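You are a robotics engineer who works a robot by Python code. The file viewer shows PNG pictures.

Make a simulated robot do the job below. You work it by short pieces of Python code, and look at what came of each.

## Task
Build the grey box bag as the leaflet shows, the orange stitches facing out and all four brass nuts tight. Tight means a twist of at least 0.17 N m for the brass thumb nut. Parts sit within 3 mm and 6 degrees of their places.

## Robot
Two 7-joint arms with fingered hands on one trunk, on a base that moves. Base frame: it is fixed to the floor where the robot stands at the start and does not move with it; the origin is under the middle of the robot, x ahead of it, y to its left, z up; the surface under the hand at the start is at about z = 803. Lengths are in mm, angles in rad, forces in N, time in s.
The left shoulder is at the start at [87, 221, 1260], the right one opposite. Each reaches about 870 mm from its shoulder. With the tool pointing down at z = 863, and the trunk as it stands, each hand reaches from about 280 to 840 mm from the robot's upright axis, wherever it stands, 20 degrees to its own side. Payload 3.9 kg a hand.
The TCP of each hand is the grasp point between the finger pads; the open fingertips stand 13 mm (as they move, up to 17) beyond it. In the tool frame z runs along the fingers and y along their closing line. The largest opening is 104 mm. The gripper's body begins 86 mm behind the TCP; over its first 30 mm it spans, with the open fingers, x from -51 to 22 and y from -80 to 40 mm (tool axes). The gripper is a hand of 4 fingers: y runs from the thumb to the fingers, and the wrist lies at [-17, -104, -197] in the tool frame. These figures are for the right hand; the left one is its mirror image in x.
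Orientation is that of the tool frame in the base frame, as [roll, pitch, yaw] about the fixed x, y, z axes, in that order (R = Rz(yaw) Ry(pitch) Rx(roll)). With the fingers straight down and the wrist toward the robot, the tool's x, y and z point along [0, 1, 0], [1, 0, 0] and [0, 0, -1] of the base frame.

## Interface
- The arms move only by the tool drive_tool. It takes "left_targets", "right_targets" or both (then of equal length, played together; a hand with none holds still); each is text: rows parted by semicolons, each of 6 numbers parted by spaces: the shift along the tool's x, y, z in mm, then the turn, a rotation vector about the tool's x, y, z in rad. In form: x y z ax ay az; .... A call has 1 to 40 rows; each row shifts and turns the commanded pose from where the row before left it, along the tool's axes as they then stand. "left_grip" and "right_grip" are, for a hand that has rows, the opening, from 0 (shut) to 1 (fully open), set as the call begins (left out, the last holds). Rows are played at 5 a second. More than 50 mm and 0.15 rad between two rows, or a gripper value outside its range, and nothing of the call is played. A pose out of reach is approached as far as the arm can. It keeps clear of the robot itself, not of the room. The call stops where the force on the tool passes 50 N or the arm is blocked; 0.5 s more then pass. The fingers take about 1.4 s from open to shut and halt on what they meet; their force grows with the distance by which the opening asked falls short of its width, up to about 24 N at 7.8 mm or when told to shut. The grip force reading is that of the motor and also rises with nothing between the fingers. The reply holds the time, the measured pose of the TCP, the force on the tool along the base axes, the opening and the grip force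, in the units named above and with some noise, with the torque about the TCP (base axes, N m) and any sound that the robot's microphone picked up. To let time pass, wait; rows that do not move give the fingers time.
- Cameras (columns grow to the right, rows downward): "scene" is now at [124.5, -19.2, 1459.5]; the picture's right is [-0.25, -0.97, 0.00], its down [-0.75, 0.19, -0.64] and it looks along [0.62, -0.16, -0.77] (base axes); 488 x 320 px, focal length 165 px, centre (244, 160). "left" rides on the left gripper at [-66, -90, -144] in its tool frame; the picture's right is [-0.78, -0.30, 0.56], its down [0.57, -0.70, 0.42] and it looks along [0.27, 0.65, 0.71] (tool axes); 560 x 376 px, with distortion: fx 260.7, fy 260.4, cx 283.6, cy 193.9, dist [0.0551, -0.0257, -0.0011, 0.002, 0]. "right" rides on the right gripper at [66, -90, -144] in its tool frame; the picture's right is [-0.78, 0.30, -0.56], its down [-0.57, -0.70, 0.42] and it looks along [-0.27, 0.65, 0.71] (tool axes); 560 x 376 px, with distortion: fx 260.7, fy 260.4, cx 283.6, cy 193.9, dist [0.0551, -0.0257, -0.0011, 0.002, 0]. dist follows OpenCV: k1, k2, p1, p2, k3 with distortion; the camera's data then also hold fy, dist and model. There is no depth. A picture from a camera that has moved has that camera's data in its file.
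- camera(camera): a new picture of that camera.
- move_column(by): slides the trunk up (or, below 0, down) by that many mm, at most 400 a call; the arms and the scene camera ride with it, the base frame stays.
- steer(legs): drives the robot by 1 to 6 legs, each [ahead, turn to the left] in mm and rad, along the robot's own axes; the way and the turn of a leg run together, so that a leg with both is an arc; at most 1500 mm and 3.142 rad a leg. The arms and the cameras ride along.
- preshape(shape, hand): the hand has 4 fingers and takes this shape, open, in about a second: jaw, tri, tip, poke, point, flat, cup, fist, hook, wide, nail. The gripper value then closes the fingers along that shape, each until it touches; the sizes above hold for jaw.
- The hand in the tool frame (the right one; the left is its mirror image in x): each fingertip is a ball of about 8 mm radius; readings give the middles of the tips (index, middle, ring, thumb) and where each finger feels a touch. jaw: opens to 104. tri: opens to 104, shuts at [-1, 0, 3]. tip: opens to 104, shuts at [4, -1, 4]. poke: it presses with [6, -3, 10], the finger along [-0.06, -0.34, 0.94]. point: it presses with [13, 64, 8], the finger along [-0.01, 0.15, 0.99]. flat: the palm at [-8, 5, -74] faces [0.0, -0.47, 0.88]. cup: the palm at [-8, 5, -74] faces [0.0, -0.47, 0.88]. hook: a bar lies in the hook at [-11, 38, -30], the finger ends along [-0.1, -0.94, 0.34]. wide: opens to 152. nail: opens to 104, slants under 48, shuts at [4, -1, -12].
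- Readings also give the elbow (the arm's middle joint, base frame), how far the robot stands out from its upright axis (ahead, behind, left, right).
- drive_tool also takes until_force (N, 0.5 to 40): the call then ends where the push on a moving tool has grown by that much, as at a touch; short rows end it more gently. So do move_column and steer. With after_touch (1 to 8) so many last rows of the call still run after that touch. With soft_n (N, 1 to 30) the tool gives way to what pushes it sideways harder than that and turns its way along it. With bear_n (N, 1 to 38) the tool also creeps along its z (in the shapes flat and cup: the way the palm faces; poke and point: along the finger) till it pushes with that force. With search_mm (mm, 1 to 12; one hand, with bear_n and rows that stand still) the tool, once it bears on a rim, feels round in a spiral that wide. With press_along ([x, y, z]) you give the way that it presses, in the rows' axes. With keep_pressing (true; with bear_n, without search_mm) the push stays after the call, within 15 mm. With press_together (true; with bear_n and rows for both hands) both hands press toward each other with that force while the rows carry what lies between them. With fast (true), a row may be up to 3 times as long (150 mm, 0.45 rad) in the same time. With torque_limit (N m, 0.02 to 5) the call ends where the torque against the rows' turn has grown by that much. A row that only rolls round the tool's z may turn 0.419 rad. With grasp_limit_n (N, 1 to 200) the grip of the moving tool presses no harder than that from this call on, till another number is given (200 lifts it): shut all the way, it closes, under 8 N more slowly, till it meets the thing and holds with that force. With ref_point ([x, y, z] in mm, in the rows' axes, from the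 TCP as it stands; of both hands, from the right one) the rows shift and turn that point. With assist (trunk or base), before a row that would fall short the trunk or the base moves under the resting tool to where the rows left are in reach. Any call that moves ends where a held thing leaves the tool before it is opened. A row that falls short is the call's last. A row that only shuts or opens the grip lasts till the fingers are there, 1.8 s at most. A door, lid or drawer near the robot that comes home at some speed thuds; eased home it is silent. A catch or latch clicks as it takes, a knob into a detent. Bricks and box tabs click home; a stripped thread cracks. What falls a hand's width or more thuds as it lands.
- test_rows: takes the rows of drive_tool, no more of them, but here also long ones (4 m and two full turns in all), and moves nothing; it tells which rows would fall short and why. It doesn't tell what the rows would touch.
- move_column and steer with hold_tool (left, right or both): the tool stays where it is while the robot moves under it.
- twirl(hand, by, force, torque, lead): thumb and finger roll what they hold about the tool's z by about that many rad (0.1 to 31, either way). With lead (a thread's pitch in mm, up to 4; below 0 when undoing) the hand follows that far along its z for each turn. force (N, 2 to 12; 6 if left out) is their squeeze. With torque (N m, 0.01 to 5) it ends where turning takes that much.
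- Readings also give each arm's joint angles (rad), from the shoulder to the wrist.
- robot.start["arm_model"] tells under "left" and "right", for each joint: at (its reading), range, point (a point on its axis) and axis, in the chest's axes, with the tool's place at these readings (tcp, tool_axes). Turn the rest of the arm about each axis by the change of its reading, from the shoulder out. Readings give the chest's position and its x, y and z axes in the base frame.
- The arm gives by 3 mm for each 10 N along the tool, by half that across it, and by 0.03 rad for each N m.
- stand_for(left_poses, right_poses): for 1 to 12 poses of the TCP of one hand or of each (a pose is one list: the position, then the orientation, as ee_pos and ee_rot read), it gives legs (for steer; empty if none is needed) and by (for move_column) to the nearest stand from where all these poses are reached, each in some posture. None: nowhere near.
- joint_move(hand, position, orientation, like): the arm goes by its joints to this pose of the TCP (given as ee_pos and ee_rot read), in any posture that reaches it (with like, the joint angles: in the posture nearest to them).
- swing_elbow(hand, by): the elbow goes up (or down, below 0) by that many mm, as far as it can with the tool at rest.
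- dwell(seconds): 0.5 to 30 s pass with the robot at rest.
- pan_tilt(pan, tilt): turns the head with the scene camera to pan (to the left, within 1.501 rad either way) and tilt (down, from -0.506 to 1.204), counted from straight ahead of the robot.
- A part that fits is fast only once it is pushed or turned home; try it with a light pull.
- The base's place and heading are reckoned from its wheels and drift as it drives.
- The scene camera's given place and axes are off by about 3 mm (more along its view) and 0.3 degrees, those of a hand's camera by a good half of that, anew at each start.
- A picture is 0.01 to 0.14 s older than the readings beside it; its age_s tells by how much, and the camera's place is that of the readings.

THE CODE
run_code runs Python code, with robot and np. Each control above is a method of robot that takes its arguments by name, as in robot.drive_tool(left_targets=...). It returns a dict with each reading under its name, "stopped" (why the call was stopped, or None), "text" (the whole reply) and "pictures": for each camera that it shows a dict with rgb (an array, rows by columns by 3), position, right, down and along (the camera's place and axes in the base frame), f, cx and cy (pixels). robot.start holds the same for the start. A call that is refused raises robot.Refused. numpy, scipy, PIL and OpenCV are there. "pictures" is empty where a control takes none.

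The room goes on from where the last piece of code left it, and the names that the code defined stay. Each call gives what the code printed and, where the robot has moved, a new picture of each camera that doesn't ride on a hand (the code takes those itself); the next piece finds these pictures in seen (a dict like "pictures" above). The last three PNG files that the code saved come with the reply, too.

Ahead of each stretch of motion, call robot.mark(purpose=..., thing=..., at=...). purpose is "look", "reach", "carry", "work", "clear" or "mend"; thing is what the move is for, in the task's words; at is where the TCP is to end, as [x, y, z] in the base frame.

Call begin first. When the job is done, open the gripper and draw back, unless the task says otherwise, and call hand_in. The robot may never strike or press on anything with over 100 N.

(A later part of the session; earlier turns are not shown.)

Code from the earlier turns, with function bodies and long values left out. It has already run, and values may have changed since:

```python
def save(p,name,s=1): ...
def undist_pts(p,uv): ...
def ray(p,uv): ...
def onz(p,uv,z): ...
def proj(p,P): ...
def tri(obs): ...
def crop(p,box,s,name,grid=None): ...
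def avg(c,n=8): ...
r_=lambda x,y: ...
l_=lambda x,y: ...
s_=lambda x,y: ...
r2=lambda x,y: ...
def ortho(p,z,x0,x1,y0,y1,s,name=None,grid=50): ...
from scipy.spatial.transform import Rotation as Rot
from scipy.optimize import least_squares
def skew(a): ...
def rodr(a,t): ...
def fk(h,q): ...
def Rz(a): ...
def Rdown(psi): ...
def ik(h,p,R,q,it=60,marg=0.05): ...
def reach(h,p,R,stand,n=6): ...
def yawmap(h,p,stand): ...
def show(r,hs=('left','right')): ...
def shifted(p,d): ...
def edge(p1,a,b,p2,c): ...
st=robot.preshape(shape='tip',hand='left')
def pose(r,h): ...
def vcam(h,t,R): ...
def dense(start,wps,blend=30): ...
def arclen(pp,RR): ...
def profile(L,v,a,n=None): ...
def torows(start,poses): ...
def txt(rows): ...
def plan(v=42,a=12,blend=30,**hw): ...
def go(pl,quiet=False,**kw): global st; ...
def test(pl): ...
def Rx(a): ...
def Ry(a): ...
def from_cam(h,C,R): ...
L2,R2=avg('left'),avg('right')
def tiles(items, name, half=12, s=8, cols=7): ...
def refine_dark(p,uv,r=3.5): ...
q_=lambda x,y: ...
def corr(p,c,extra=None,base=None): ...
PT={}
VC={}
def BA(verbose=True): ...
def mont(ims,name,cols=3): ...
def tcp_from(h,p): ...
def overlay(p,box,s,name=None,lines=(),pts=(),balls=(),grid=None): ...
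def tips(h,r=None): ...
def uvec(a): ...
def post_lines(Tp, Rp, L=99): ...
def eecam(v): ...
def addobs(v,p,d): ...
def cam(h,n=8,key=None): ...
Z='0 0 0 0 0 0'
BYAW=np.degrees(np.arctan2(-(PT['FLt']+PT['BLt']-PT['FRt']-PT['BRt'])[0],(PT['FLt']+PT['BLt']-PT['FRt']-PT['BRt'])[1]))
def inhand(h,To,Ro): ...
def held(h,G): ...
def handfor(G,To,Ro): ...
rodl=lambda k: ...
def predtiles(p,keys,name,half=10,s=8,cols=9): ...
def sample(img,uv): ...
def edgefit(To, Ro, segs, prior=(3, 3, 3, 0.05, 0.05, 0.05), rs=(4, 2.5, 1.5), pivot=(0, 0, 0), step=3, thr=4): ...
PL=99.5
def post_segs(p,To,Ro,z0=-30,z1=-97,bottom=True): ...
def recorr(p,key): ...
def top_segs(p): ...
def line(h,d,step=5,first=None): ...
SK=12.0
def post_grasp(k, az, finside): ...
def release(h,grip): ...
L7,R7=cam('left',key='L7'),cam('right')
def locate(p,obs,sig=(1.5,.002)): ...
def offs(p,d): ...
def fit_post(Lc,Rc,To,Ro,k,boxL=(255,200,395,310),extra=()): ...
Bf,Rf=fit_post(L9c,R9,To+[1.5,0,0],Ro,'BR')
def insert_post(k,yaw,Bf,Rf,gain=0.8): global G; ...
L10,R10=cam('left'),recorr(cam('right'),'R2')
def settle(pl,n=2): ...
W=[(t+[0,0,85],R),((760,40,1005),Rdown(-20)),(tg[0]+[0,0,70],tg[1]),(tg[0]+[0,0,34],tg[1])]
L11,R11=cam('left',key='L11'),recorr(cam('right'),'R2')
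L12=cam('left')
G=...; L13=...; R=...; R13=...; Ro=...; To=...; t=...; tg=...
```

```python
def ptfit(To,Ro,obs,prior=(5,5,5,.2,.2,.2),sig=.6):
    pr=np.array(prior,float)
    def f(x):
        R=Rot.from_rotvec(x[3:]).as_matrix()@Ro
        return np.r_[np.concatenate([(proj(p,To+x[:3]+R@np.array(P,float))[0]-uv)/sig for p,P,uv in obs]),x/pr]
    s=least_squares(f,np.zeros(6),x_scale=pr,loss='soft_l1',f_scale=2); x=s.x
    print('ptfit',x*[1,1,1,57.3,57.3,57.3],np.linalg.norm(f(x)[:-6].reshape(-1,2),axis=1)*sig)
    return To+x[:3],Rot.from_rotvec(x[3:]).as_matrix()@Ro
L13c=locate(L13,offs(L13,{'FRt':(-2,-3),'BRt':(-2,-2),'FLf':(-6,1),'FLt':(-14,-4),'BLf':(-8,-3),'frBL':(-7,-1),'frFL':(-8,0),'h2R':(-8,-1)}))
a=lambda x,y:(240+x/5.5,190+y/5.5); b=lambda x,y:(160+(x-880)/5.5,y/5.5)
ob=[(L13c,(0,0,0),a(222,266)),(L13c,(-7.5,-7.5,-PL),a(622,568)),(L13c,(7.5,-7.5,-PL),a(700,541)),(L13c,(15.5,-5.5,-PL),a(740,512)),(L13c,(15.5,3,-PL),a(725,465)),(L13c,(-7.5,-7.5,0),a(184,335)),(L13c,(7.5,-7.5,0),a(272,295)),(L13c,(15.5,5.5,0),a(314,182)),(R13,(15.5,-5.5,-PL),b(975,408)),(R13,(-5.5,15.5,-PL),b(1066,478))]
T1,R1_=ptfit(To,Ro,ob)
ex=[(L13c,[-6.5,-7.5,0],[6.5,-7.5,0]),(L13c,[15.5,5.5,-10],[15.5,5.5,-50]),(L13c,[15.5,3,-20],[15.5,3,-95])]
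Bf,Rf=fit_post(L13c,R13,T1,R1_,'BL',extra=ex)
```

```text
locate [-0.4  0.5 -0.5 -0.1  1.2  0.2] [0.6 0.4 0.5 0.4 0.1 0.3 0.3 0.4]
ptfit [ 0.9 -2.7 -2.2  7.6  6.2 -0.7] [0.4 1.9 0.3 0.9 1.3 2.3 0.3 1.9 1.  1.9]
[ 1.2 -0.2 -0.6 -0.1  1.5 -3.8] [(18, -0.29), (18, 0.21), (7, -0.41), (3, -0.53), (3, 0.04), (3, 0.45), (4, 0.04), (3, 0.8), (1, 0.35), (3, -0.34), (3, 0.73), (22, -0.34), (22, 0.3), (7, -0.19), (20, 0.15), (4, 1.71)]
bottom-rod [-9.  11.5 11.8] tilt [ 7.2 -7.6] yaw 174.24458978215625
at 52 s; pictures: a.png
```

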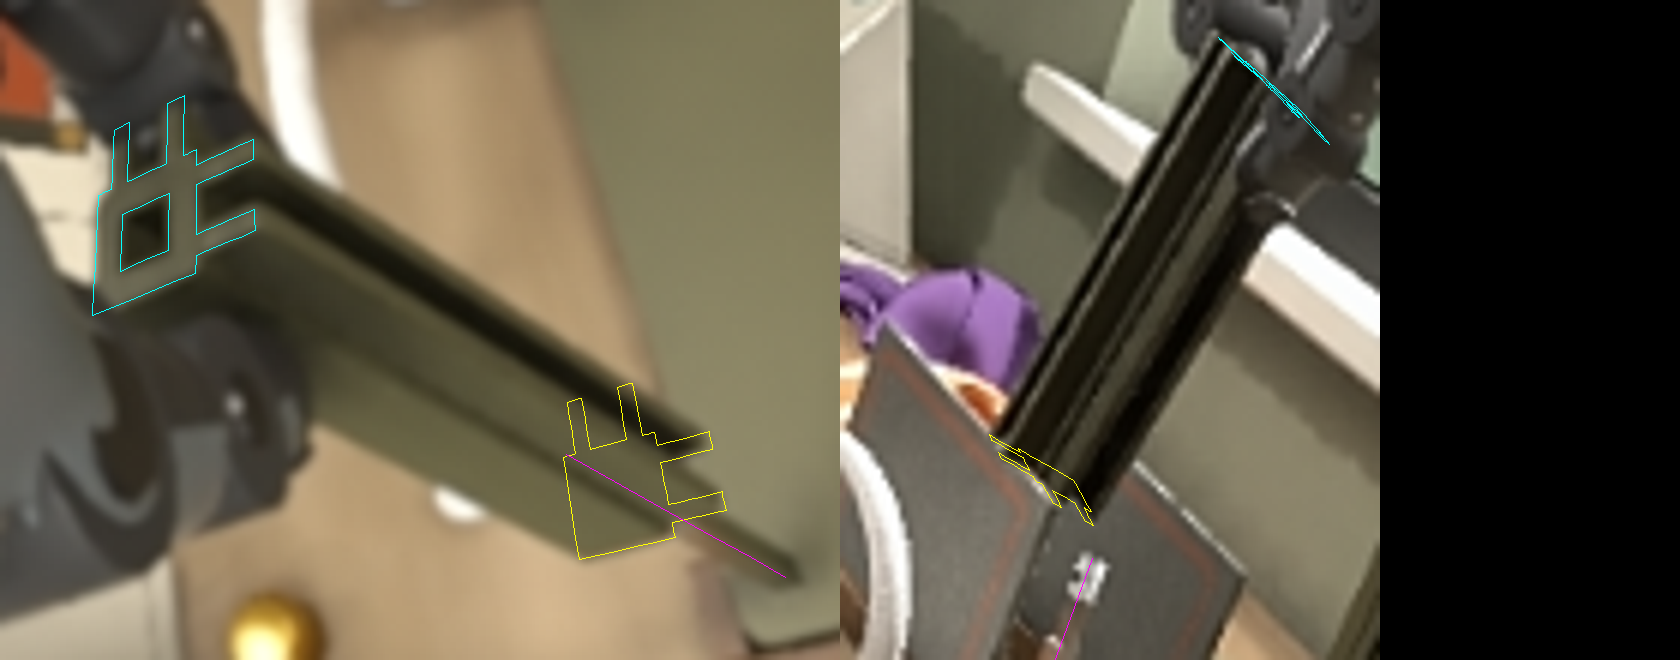

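```python
Rf2=Rot.from_rotvec(Rf[:,2]*np.radians(1.5)).as_matrix()@Rf
G=inhand('left',Bf,Rf2); tg=handfor(G,np.r_[PT['BLt'][:2],951],Rz(BYAW+180))
robot.mark(purpose='carry',thing='corner post',at=tg[0].tolist())
go(settle(plan(left=[tg],v=22,a=12)))
L14,R14=cam('left',key='L14'),recorr(cam('right'),'R2')
B,Ro=held('left',G); To=B+Ro@[0,0,PL]
predtiles(L14,['FRt','BRt','FLf','FLt','BLf','frBL','frFL','h2L','h2R','h1R'],'b.png')
ex=[(L14,[-6.5,-7.5,0],[6.5,-7.5,0]),(L14,[15.5,3,-20],[15.5,3,-95])]
Bf,Rf=fit_post(L14,R14,To,Ro,'BL',extra=ex)
```

```text
t 53.1 stopped None
left [ 643.1  -88.3 1040.1] [2.978, -0.101, 0.233] F [0.2 0.1 0. ] M [0.0, -0.01, -0.04] w 13.7 g 14.1
left joints allow a turn about the tool's z of: [3.142, -1.745]
left_mean force [-0.43, -0.55, -0.13]
left_touch [[-6.6, 10.8, 3.7], None, None, [-1.0, -9.9, 3.1]]
[-1.5  0.9  1.7 -0.6 -0.6  4.4] [(18, -0.12), (7, -0.06), (3, -0.25), (3, 0.1), (1, 0.89), (4, 0.65), (3, 0.45), (2, -0.02), (2, -1.2), (3, -0.54), (23, -0.36), (21, 0.71), (8, 0.05), (29, 0.23)]
bottom-rod [ 0.1 -0.6  9.3] tilt [-0.7  0.2] yaw -177.7856253619471
at 53 s; pictures: scene, b.png, a.png
```

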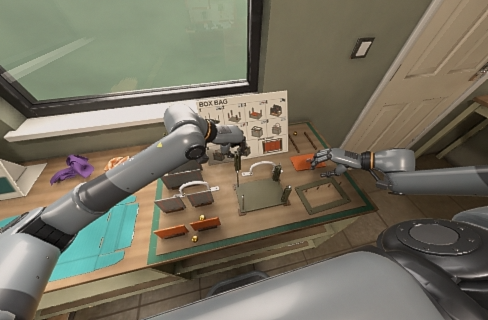

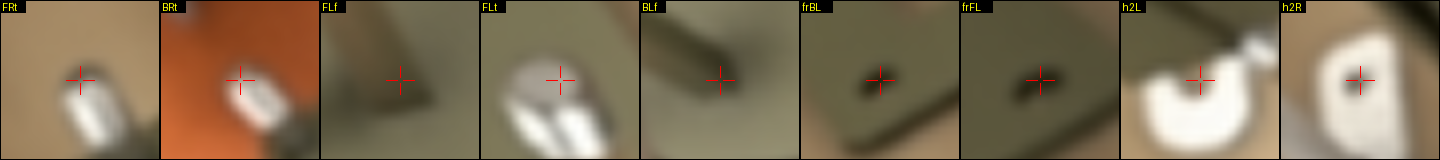

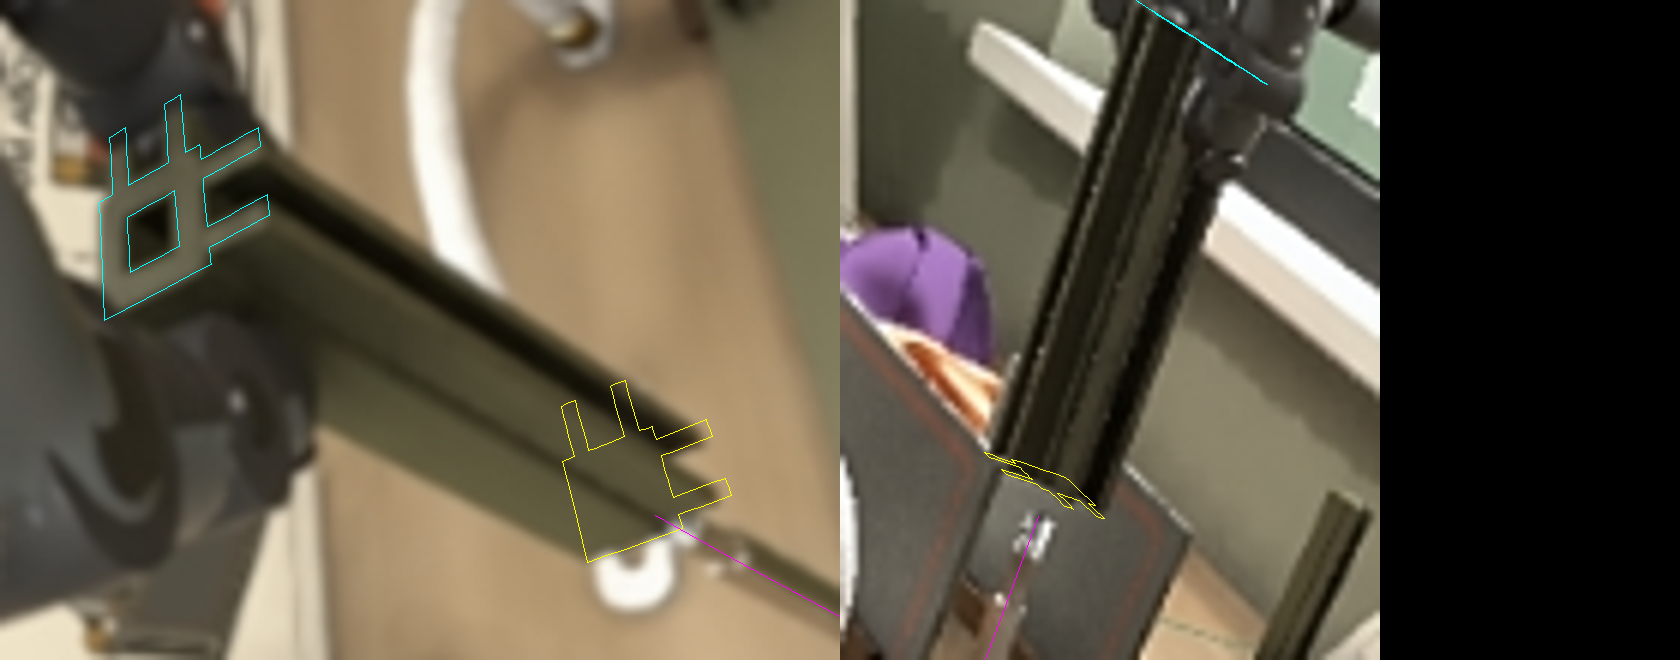

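```python
Rf2=Rot.from_rotvec(Rf[:,2]*np.radians(-3.3)).as_matrix()@Rf
insert_post('BL',BYAW+180,Bf+[0,0.2,-0.5],Rf2,0.6)
L15,R15=cam('left'),recorr(cam('right'),'R2')
mont([overlay(L15,(220,150,420,340),4),overlay(R15,(120,30,280,220),4)],'a.png',2)
```

```text
t 59.3 stopped stopped in row 27 (left hand): the force on the tool changed by as much as was asked; the commanded pose now lies on the row's line, as far along as the tool got
left [643.  -88.4 912.7] [2.98, -0.091, 0.233] F [ 0.7 -0.2  0.2] M [-0.01, 0.06, 0.05] w 13.7 g 14.3
left joints allow a turn about the tool's z of: [3.142, -1.745]
stopped in row 27 (left hand): the force on the tool changed by as much as was asked; the commanded pose now lies on the row's line, as far along as the tool got
left_touch [[-7.0, 10.0, 3.0], None, None, [-0.5, -10.7, 3.4]]
bottom [639.3 -87.2 824.4]
at 59 s; pictures: scene, a.png
```

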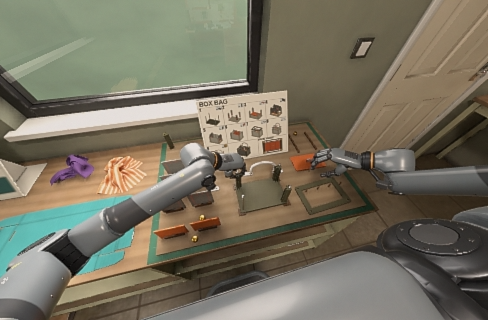

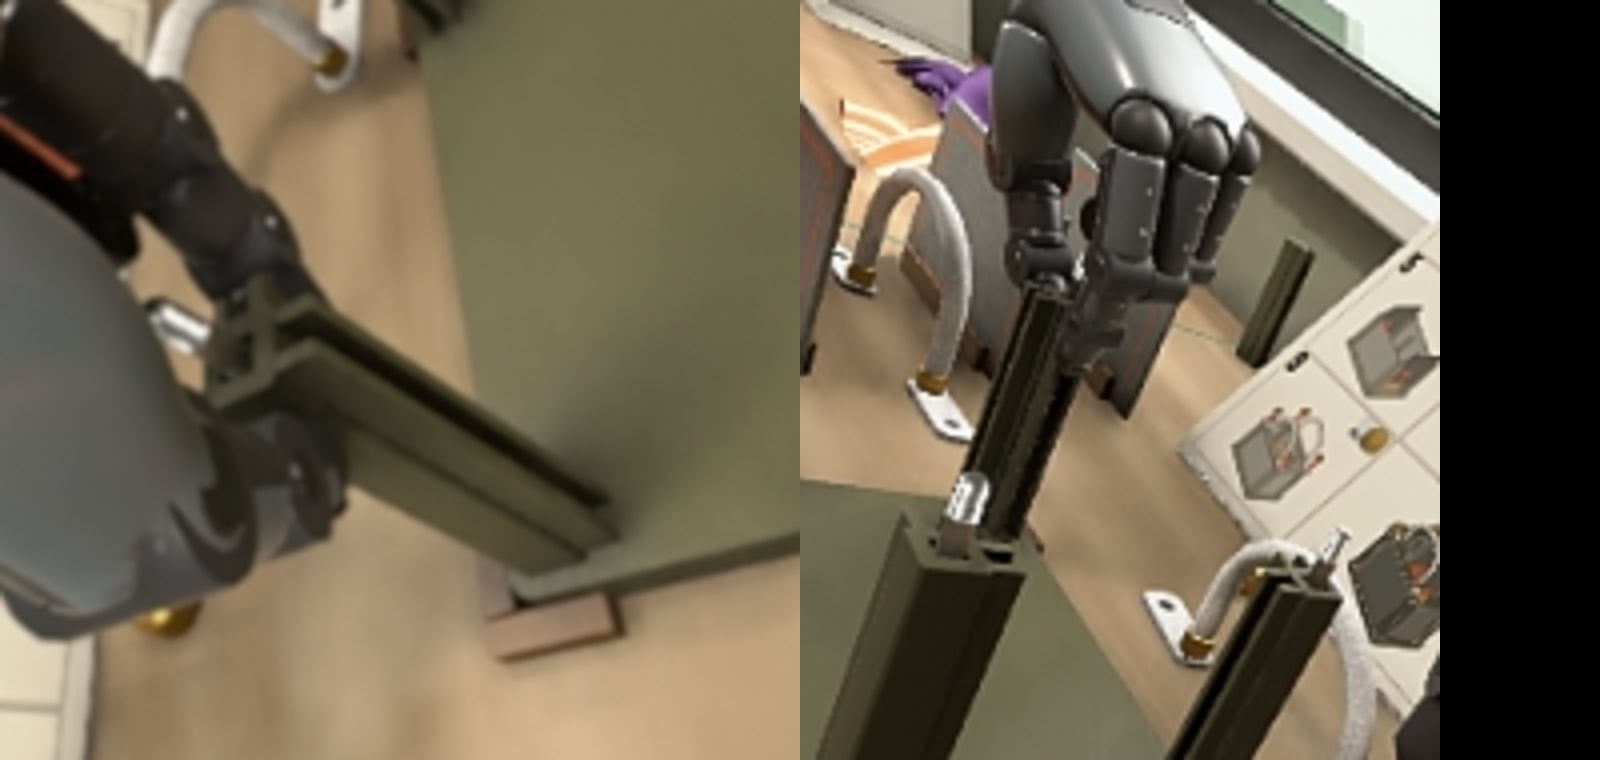

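```python
L1c=VC['L1']
print('top',edge(L1c,(210+724/6,40+316/6),(210+290/6,40+668/6),L11,[(697/2,1/2),(355/2,252/2)]),edge(L1c,(210+724/6,40+316/6),(210+290/6,40+668/6),L7,[(655/2.5,192/2.5),(520/2.5,310/2.5)]))
print('low',edge(L1c,(210+768/6,40+384/6),(210+335/6,40+714/6),L11,[(832/2,2/2),(437/2,262/2)]),edge(L1c,(210+768/6,40+384/6),(210+335/6,40+714/6),L7,[(695/2.5,254/2.5),(570/2.5,348/2.5)]))
# direction of the sill is along the bench; use the side view of the right camera too
crop(R2,(180,10,300,100),8,'a.png',10)
crop(R13,(160,0,300,130),8,'b.png',10)
print(G[0],Rot.from_matrix(G[1]).as_euler('xyz',degrees=True))
GP2=G
```

```text
top [[1010.2   90.2  982.1]
 [1019.7  269.7  976.6]] [[1013.6   44.   979.1]
 [1025.1  113.6  971.1]]
low [[1010.7   53.7  954.9]
 [1051.3  265.8  928.2]] [[1011.3   46.5  954.2]
 [1021.7  111.1  947.7]]
[-11.3 -16.1  86.2] [ 172.5    7.2 -166.5]
at 59 s; pictures: a.png, b.png
```

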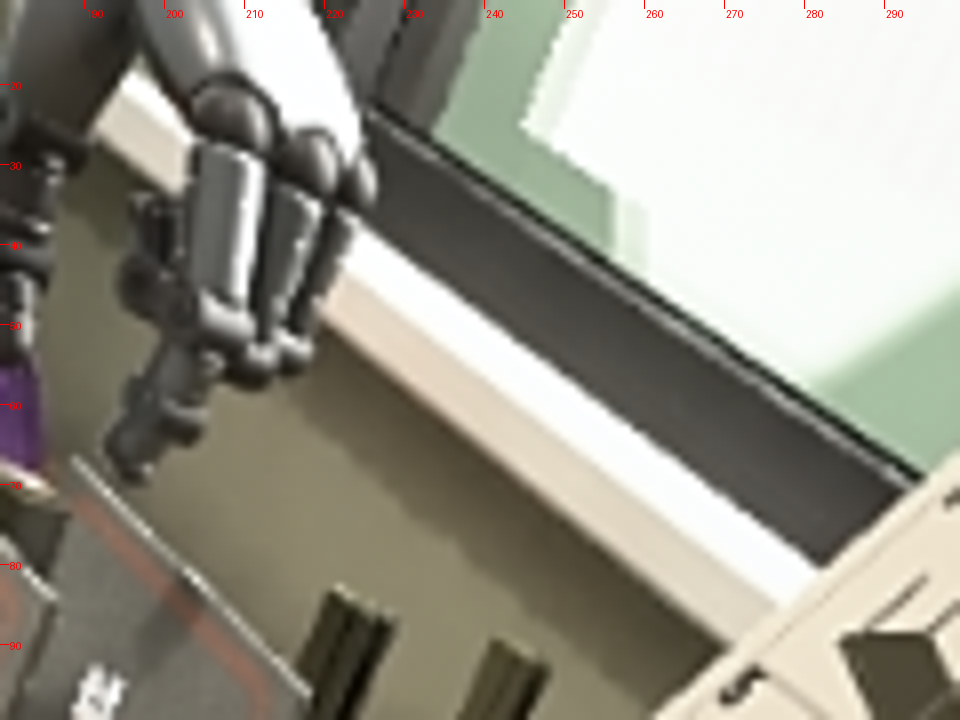

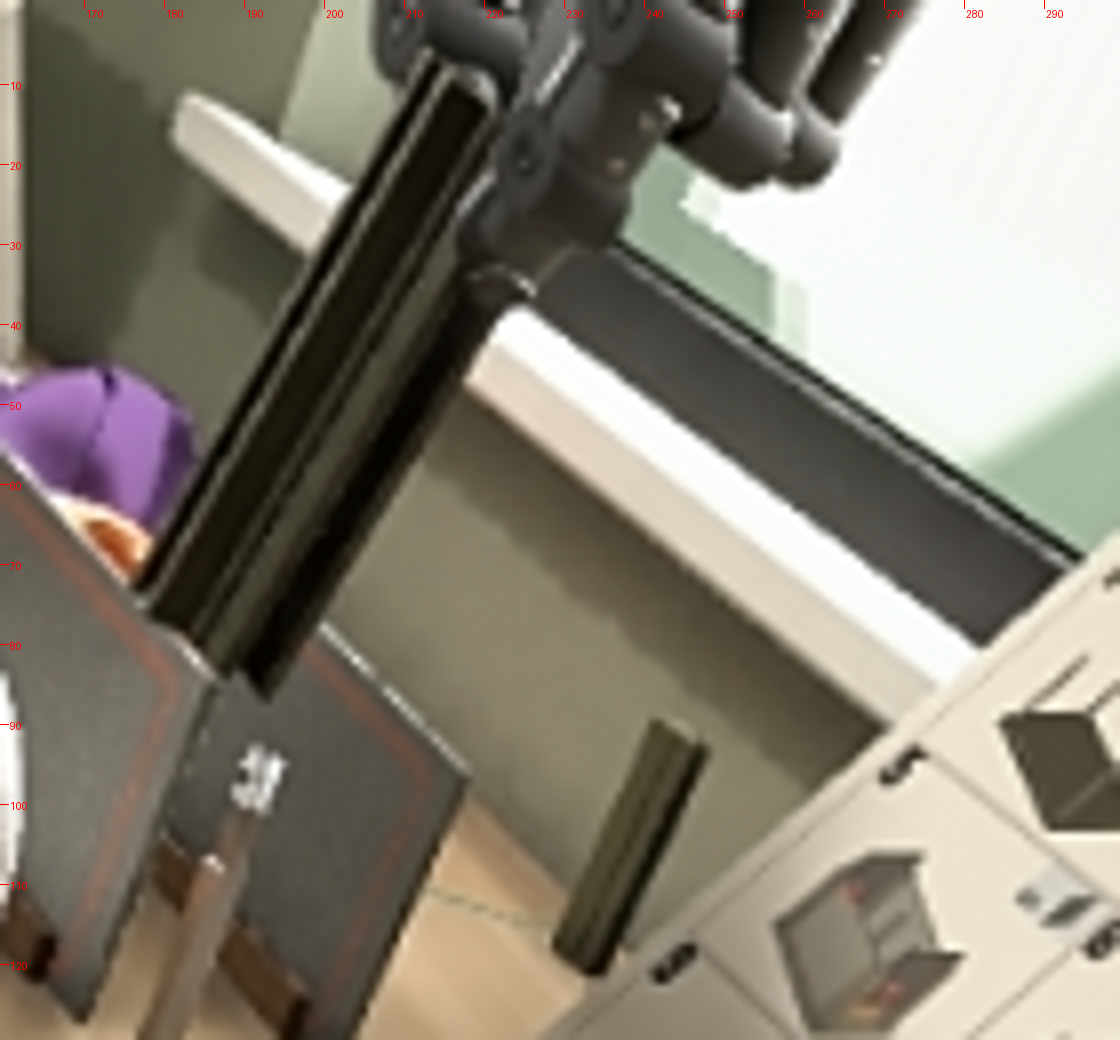

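```python
b=lambda x,y:(160+x/8,y/8)
print('top',edge(R13,b(500,345),b(930,672),L11,[(697/2,1/2),(355/2,252/2)]))
print('low',edge(R13,b(470,383),b(885,724),L11,[(832/2,2/2),(437/2,262/2)]))
# rough hull of the left hand in the tip shape, tool frame (centre, radius)
HULL=[((-9,27,4),8),((-10,33,-15),9),((-12,38,-38),10),((-12,30,-85),12),((11,33,-42),10),((11,30,-85),12),((33,28,-48),10),((36,26,-85),12),((1,-28,2),8),((0,-45,-40),12),((0,-55,-80),18),((-66,-90,-144),25),((17,-104,-197),50)]
def hull(t,R): return np.array([np.r_[t+R@np.array(c),r] for c,r in HULL])
def sillgap(t,R):
    H=hull(t,R); dx=np.maximum(1015-H[:,0],0); dz=np.maximum(np.maximum(950-H[:,2],H[:,2]-981),0); return (np.hypot(dx,dz)-H[:,3]).min()
c=np.r_[PT['P4'][:2],897]+4*uvec(3)
for tilt in (8,15,20,25,30):
    R=Rz(3)@Ry(-tilt)@Rx(-4)@Rdown(SK); t=c-R@np.array([-3.8,-1,3.5])
    print(tilt,t,[round(sillgap(t+[0,0,z],R)) for z in (0,10,20,30,40)],[round(sillgap(t-R[:,2]*z,R)) for z in (0,10,20,30,40)])
    test(plan(left=[(pose(st,'left')[0]+[0,0,85],pose(st,'left')[1]),((760,80,1005),Rdown(-20)),(t-R[:,2]*70,R),(t,R)]))
print(Rot.from_matrix(Rz(-3)@handfor(GP2,[0,0,0],Rz(-87))[1]@Rdown(SK).T).as_euler('xyz',degrees=True))
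```

```text
top [[1020.3   89.9  977.2]
 [1018.6  268.8  977.1]]
low [[1015.6   52.7  951.9]
 [1008.4  234.8  955.2]]
8 [975.3 212.1 900.2] [-1, -4, -4, -4, -4] [-1, -3, -1, 0, 2]
20 rows: every row is in reach
left fingertips at the last pose, as now bent (base frame): [[988.0, 207.0, 899.0], [963.0, 226.0, 956.0], [955.0, 244.0, 961.0], [960.0, 209.0, 897.0]]
15 [974.9 212.1 900.2] [2, 2, 2, 2, 2] [2, 4, 7, 9, 12]
20 rows: every row is in reach
left fingertips at the last pose, as now bent (base frame): [[988.0, 207.0, 900.0], [956.0, 225.0, 954.0], [948.0, 244.0, 958.0], [961.0, 209.0, 895.0]]
20 [974.7 212.1 900.1] [6, 6, 5, 4, 4] [6, 10, 12, 15, 18]
20 rows: every row is in reach
left fingertips at the last pose, as now bent (base frame): [[987.0, 206.0, 901.0], [951.0, 225.0, 952.0], [943.0, 243.0, 955.0], [961.0, 209.0, 893.0]]
25 [974.4 212.1 900. ] [11, 11, 7, 7, 5] [11, 15, 16, 20, 23]
20 rows: every row is in reach
left fingertips at the last pose, as now bent (base frame): [[987.0, 207.0, 902.0], [947.0, 225.0, 950.0], [938.0, 243.0, 952.0], [961.0, 209.0, 892.0]]
30 [974.1 212.1 899.9] [16, 12, 10, 9, 6] [16, 17, 20, 24, 27]
20 rows: every row is in reach
left fingertips at the last pose, as now bent (base frame): [[987.0, 207.0, 903.0], [942.0, 225.0, 947.0], [933.0, 243.0, 949.0], [962.0, 209.0, 891.0]]
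[ 7.  -7.7  1.5]
at 59 s; pictures: scene
```

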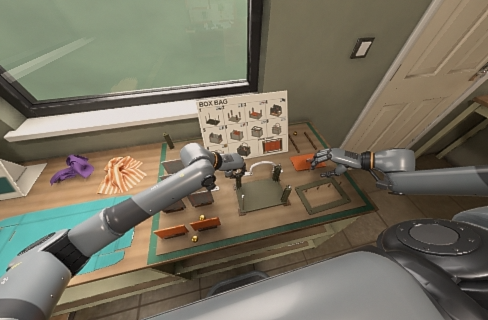

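```python
c=np.r_[PT['P4'][:2],894]+4*uvec(3)
Rg=Rz(3)@Ry(-22)@Rx(6)@Rdown(SK); tg=c-Rg@np.array([-3.8,-1,3.5]); print(tg,sillgap(tg,Rg),sillgap(tg+[-8,36,8],Rg))
t,R=pose(st,'left')
W=[(t+[0,0,85],R),((760,90,1005),Ry(-10)@Rdown(-20)),(tg+[-60,45,60],Rg),(tg+[-10,36,6],Rg)]
test(plan(left=W+[(tg,Rg)]))
robot.mark(purpose='clear',thing='corner post',at=(t+[0,0,60]).tolist())
release('left',0.38)
robot.mark(purpose='reach',thing='corner post',at=tg.tolist())
go(settle(plan(left=W,blend=30,a=9),1))
L16,R16=cam('left',key='L16'),recorr(cam('right'),'R2')
save(L16,'a.png',2)
mont([ortho(L16,912.4,PT[k][0]-25,PT[k][0]+25,PT[k][1]-25,PT[k][1]+25,10,None,10) for k in ('P4',)]+[overlay(R16,(160,80,220,180),6,lines=post_lines(np.r_[PT['BLt'][:2],924],Rz(BYAW+180),PL)),overlay(R16,(200,40,290,130),6,balls=[(h[:3],h[3]) for h in hull(*pose(st,'left'))[:11]])],'b.png')
```

```text
[974.3 211.5 897.7] 7.747676773607658 15.52619406038832
21 rows: every row is in reach
left fingertips at the last pose, as now bent (base frame): [[987.0, 207.0, 898.0], [949.0, 215.0, 950.0], [939.0, 232.0, 956.0], [961.0, 209.0, 890.0]]
t 65.7 stopped None
left [960.4 244.1 903.8] [2.747, -0.019, 1.857] F [-0.2  0.6  0.3] M [-0.02, 0.04, 0.0] w 40.0 g 0.1
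left joints allow a turn about the tool's z of: [0.698, -0.698]
at 66 s; pictures: scene, a.png, b.png
```

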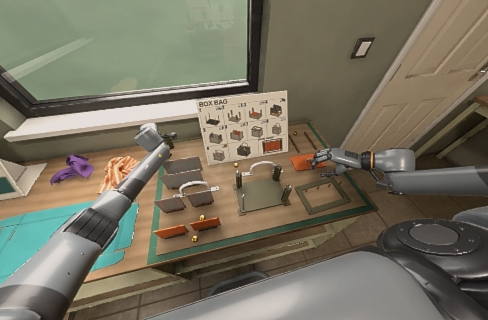

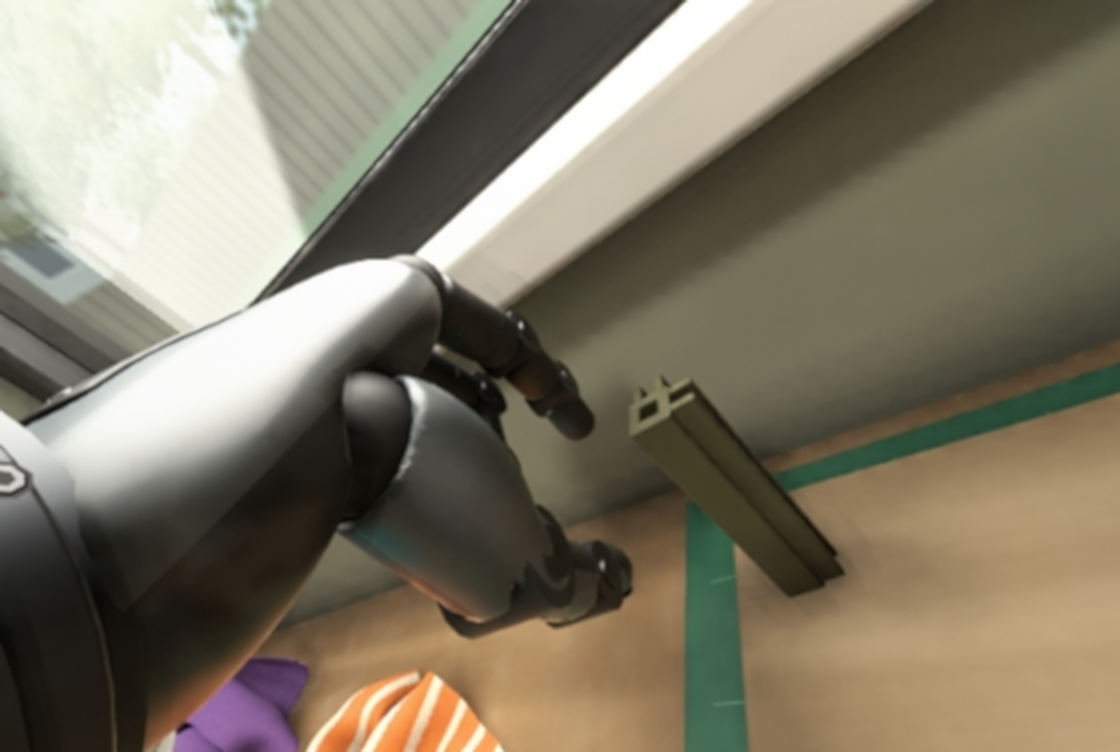

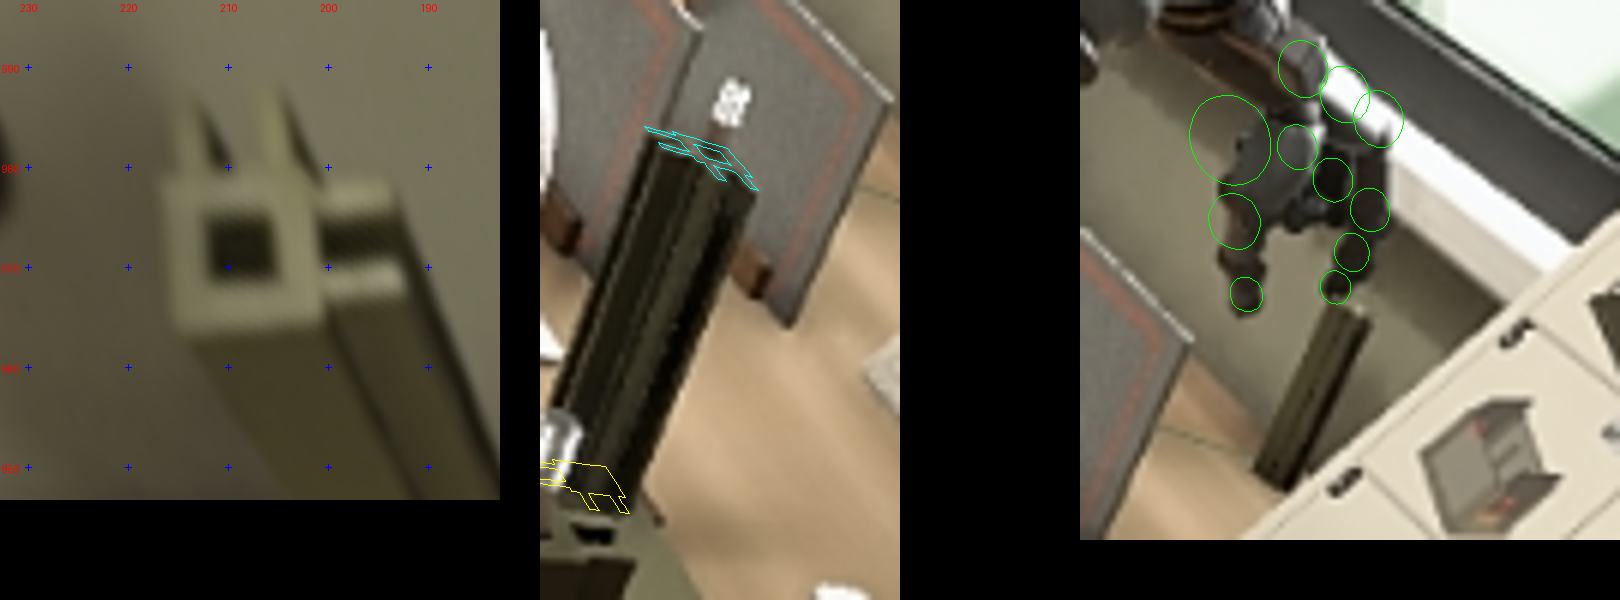

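```python
print(tcp_from('left',avg('left',1))[0])
PT['P4']=np.array([972,208.4,912.4])
c=np.r_[PT['P4'][:2],894]+4*uvec(3); tg=c-Rg@np.array([-3.8,-1,3.5])
go(settle(plan(left=[(tg+[-2,21,1],Rg),(tg+[-1,0,0],Rg)],v=6,a=6,blend=4),1),until_force=3)
print(tg,tips('left')[[0,3]])
L17=cam('left')
overlay(L17,(220,170,400,340),5,'a.png',lines=post_lines(PT['P4'],Rz(-87),PL),balls=[(c,8) for c in tips('left')[[0,3]]])
```

```text
[961.8 243.3 904. ]
t 67.6 stopped None
left [974.8 212.5 896.8] [2.745, -0.019, 1.857] F [-0.7  0.3 -0.5] M [0.0, -0.01, 0.01] w 40.0 g 0.1
left joints allow a turn about the tool's z of: [0.698, -0.349]
[974.5 212.1 897.7] [[1002.2  211.7  903.6]
 [ 950.8  206.4  882.9]]
at 68 s; pictures: scene, a.png
```

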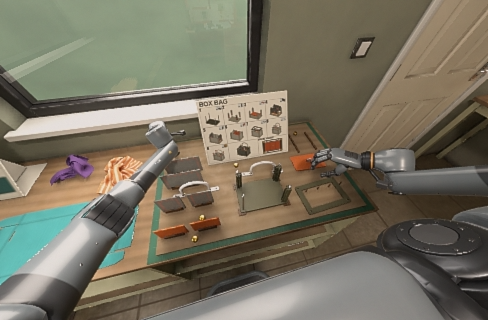

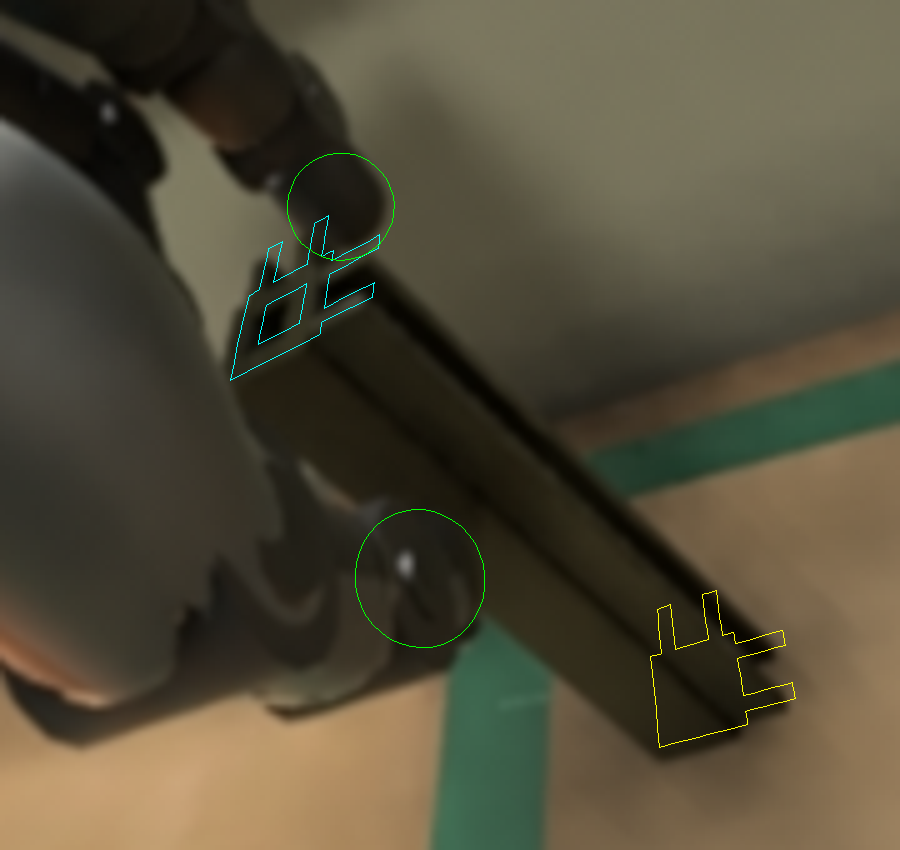

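```python
go({'left_targets':Z},left_grip=0,grasp_limit_n=7)
L18,R18=cam('left'),recorr(cam('right'),'R2')
mont([overlay(L18,(220,170,400,340),5,lines=post_lines(PT['P4'],Rz(-87),PL)),overlay(R18,(200,40,290,130),8,lines=post_lines(PT['P4'],Rz(-87),PL))],'a.png',2)
```

```text
t 69.1 stopped None
left [974.8 212.4 896.8] [2.747, -0.019, 1.857] F [-0.1  0.3  0. ] M [0.03, -0.01, 0.02] w 21.8 g 6.9
left joints allow a turn about the tool's z of: [0.698, -0.349]
left_mean force [-0.27, 0.17, 0.04]
left_touch [[-8.0, 13.5, 3.1], None, None, [-1.8, -9.3, 4.1]]
at 69 s; pictures: scene, a.png
```

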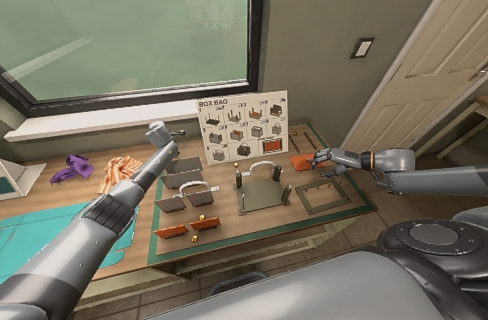

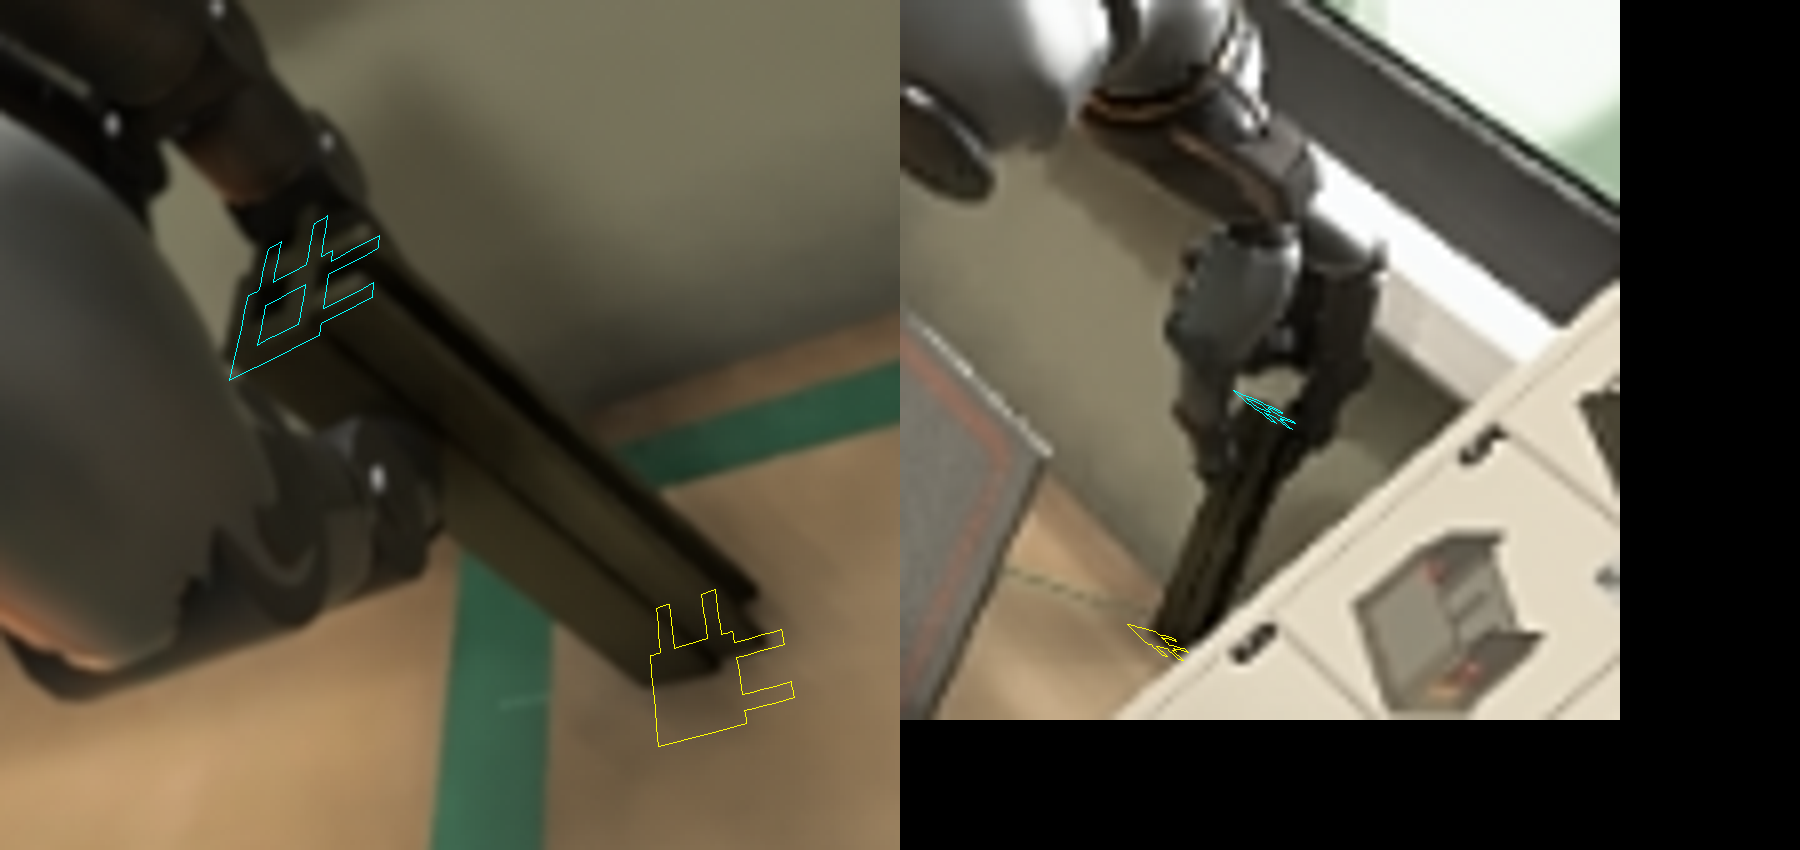

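```python
a=lambda x,y:(220+x/5,170+y/5); b=lambda x,y:(200+(x-900)/8,40+y/8)
T1,R1_=ptfit(PT['P4'],Rz(-87),[(L18,(0,0,0),a(270,298)),(L18,(-7.5,-7.5,-PL),a(648,688)),(L18,(7.5,-7.5,-PL),a(720,668)),(L18,(15.5,-5.5,-PL),a(765,640)),(R18,(-7.5,-7.5,-PL),b(1160,638))],prior=(2,2,2,.2,.2,.05))
G=inhand('left',T1+R1_@[0,0,-PL],R1_); print(G[0],GP2[0])
tg=handfor(G,np.r_[PT['FLt'][:2],960],Rz(BYAW-90)); print(tg[0])
t,R=pose(st,'left')
W=[(t+[-8,0,14],R),(t+[-50,0,60],R),(t+[-100,-15,160],R),(tg[0]+[40,30,14],tg[1]),tg]
pl=settle(plan(left=W,blend=14,v=40,a=8),3); test(pl)
robot.mark(purpose='carry',thing='corner post',at=tg[0].tolist())
go(pl,grasp_limit_n=12)
L19,R19=cam('left',key='L19'),recorr(cam('right'),'R2')
B,Ro=held('left',G); To=B+Ro@[0,0,PL]
mont([overlay(L19,(240,190,400,340),5.5,lines=post_lines(To,Ro,PL)+[rodl('FL')]),overlay(R19,(80,0,190,150),5.5,lines=post_lines(To,Ro,PL)+[rodl('FL')])],'a.png',2)
predtiles(L19,['FRt','BRt','FLf','BLt','frBL','frFL','h2L','h2R','h1R','h1L','W1R','W2R','S1R'],'b.png')
save(L19,'c.png',2)
```

```text
ptfit [ 2.7  1.8  1.   0.4 -3.8 -0.6] [0.3 1.7 0.9 0.7 2.6]
[ -4.9 -26.3  78.5] [-11.3 -16.1  86.2]
[ 533.2  -82.1 1042.9]
23 rows: every row is in reach
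left fingertips at the last pose, as now bent (base frame): [[549.0, -89.0, 1042.0], [513.0, -78.0, 1088.0], [502.0, -61.0, 1094.0], [519.0, -87.0, 1034.0]]
t 75.2 stopped None
left [ 532.   -83.6 1041.8] [2.807, -0.022, 1.783] F [-0.6  0.1  0.1] M [0.01, -0.01, -0.02] w 15.0 g 12.2
left joints allow a turn about the tool's z of: [2.793, -0.349]
left_mean force [-0.12, -0.14, -0.79]
left_touch [[-7.3, 13.1, 4.2], None, None, [-2.1, -8.8, 3.9]]
at 75 s; pictures: scene, a.png, b.png, c.png
```

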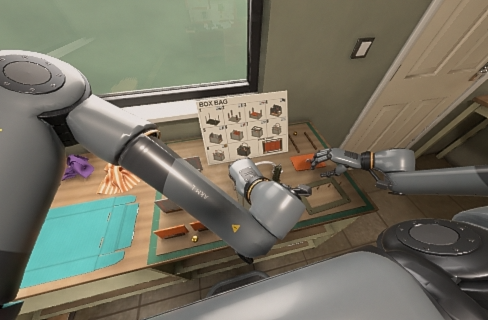

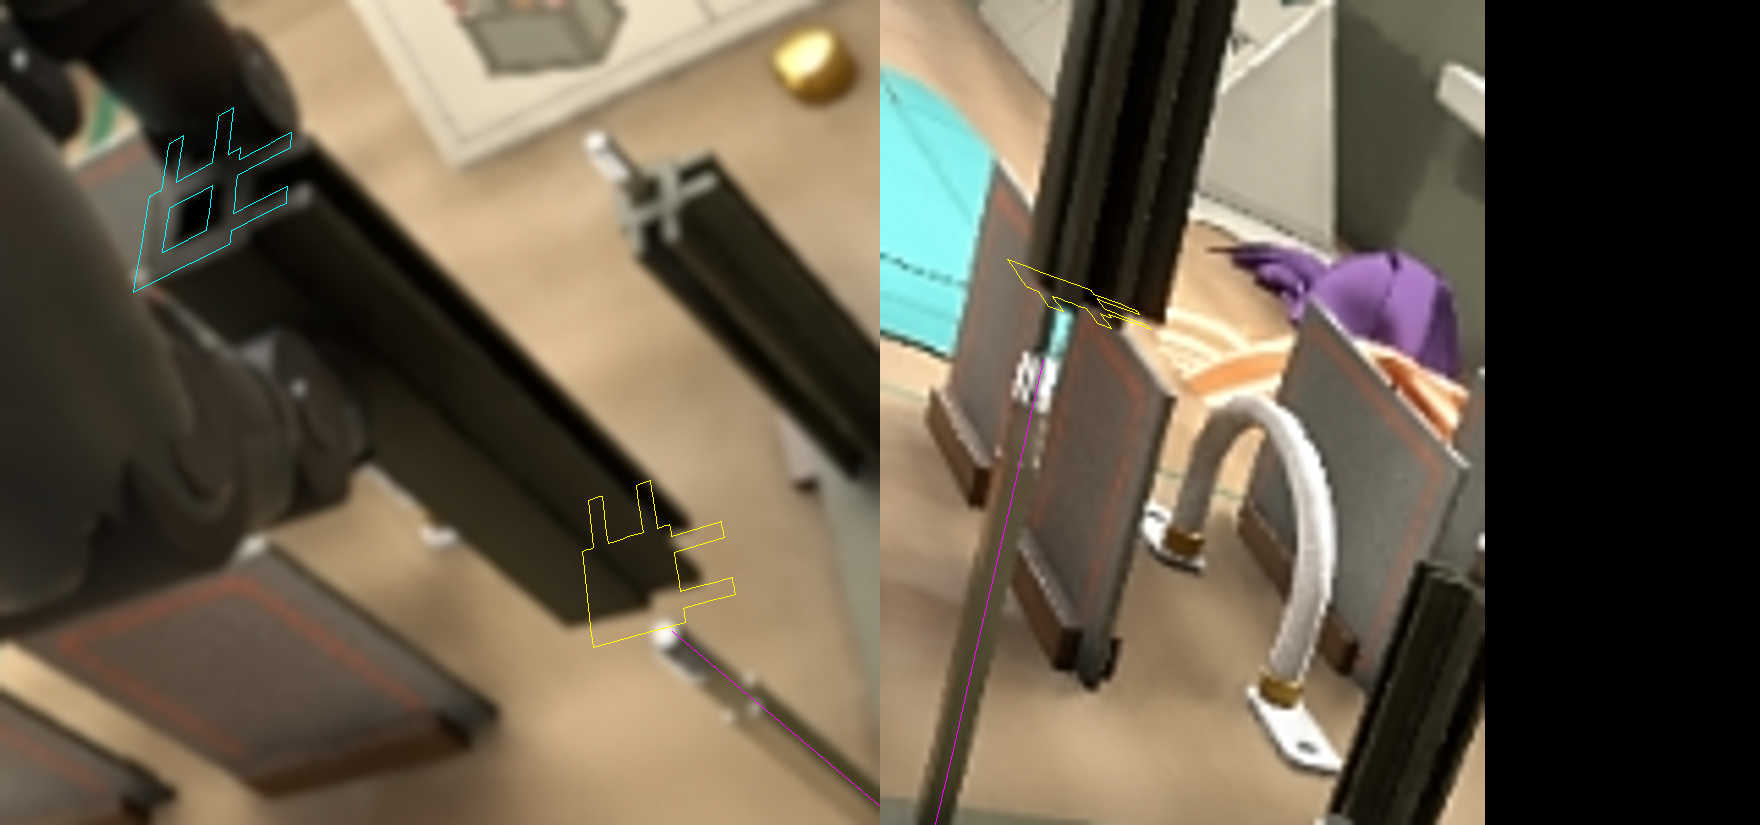

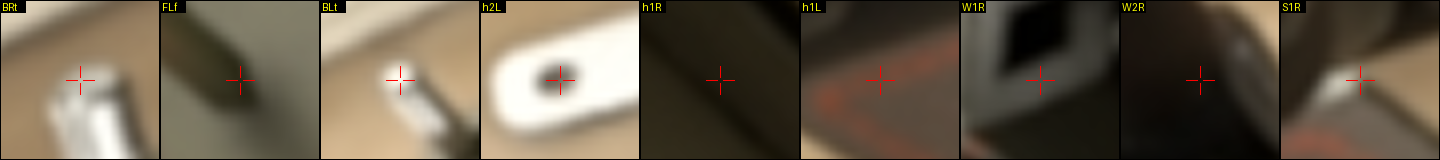

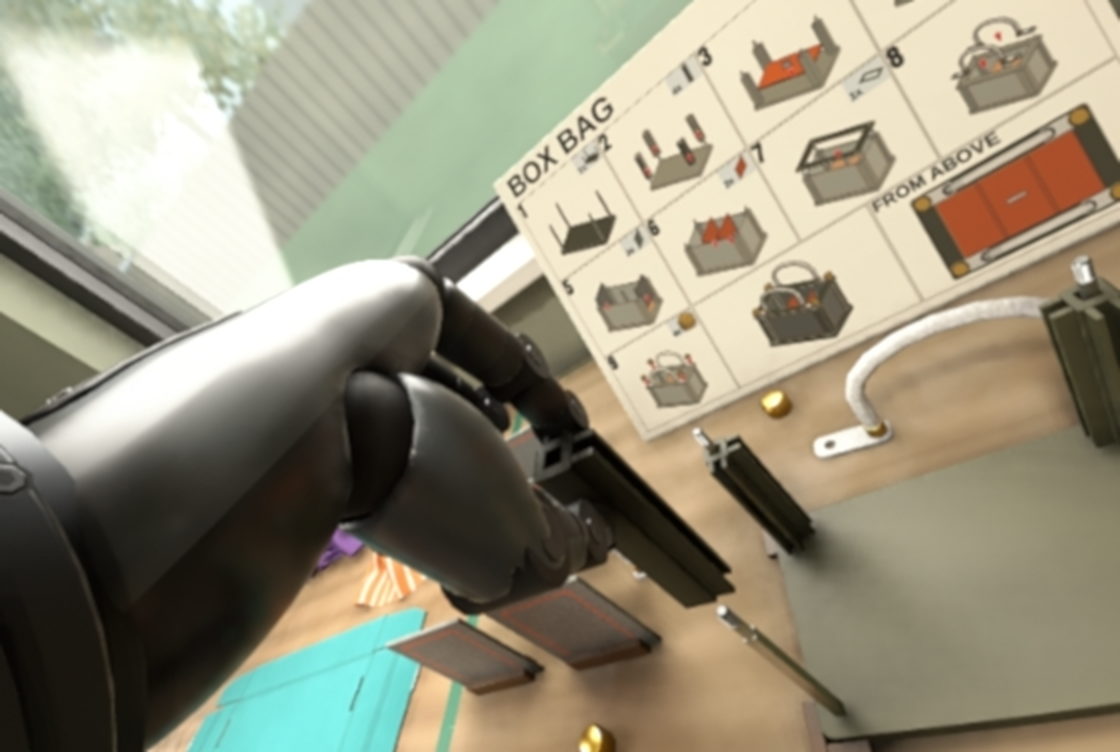

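```python
a=lambda x,y:(240+x/5.5,190+y/5.5); b=lambda x,y:(80+(x-880)/5.5,y/5.5)
o=offs(L19,{'BRt':(10,0),'FLf':(-7,4),'BLt':(-3,-4),'h2L':(-2,-1)}); o['FLt']=np.array(a(664,632))
L19c=locate(L19,o)
T1,R1_=ptfit(To,Ro,[(L19c,(0,0,0),a(196,214)),(L19c,(-7.5,-7.5,-PL),a(568,629)),(L19c,(7.5,-7.5,-PL),a(653,606)),(L19c,(15.5,-5.5,-PL),a(702,577)),(L19c,(15.5,3,-PL),a(693,527)),(L19c,(-7.5,-7.5,0),a(136,283)),(L19c,(15.5,-5.5,0),a(310,198)),(R19,(-7.5,-7.5,-PL),b(1028,258)),(R19,(5.5,15.5,-PL),b(1166,324))],prior=(3,3,3,.2,.2,.1))
Bf,Rf=fit_post(L19c,R19,T1,R1_,'FL',boxL=(255,200,395,320),extra=[(L19c,[-6.5,-7.5,0],[6.5,-7.5,0])])
G=inhand('left',Bf,Rf); f0=handfor(G,np.r_[PT['FLt'][:2],951],Rz(BYAW-90)); test(line('left',[0,0,-130],5,f0))
```

```text
locate [ 1.  -0.3 -1.4 -2.  -0.4  3.3] [0.4 0.  0.3 0.1 0.5]
ptfit [-0.9 -3.1  0.2  3.8 -2.6  0.8] [0.6 1.2 0.3 0.5 0.8 0.8 0.8 0.7 0.4]
[ 0.5  0.2 -0.7  0.2  0.6 -4.3] [(20, -0.25), (20, 0.8), (7, -0.03), (3, -0.37), (3, 0.25), (3, 0.14), (3, -0.42), (1, 0.18), (3, 0.2), (3, 0.73), (29, -0.11), (22, 0.02), (2, 0.25), (8, -0.27)]
bottom-rod [ 3.1  1.5 15.4] tilt [-2.7 -3.4] yaw -95.21656313381266
27 rows: every row is in reach
left fingertips at the last pose, as now bent (base frame): [[547.0, -85.0, 903.0], [513.0, -74.0, 957.0], [504.0, -57.0, 964.0], [520.0, -85.0, 897.0]]
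at 75 s; pictures: scene, a.png
```

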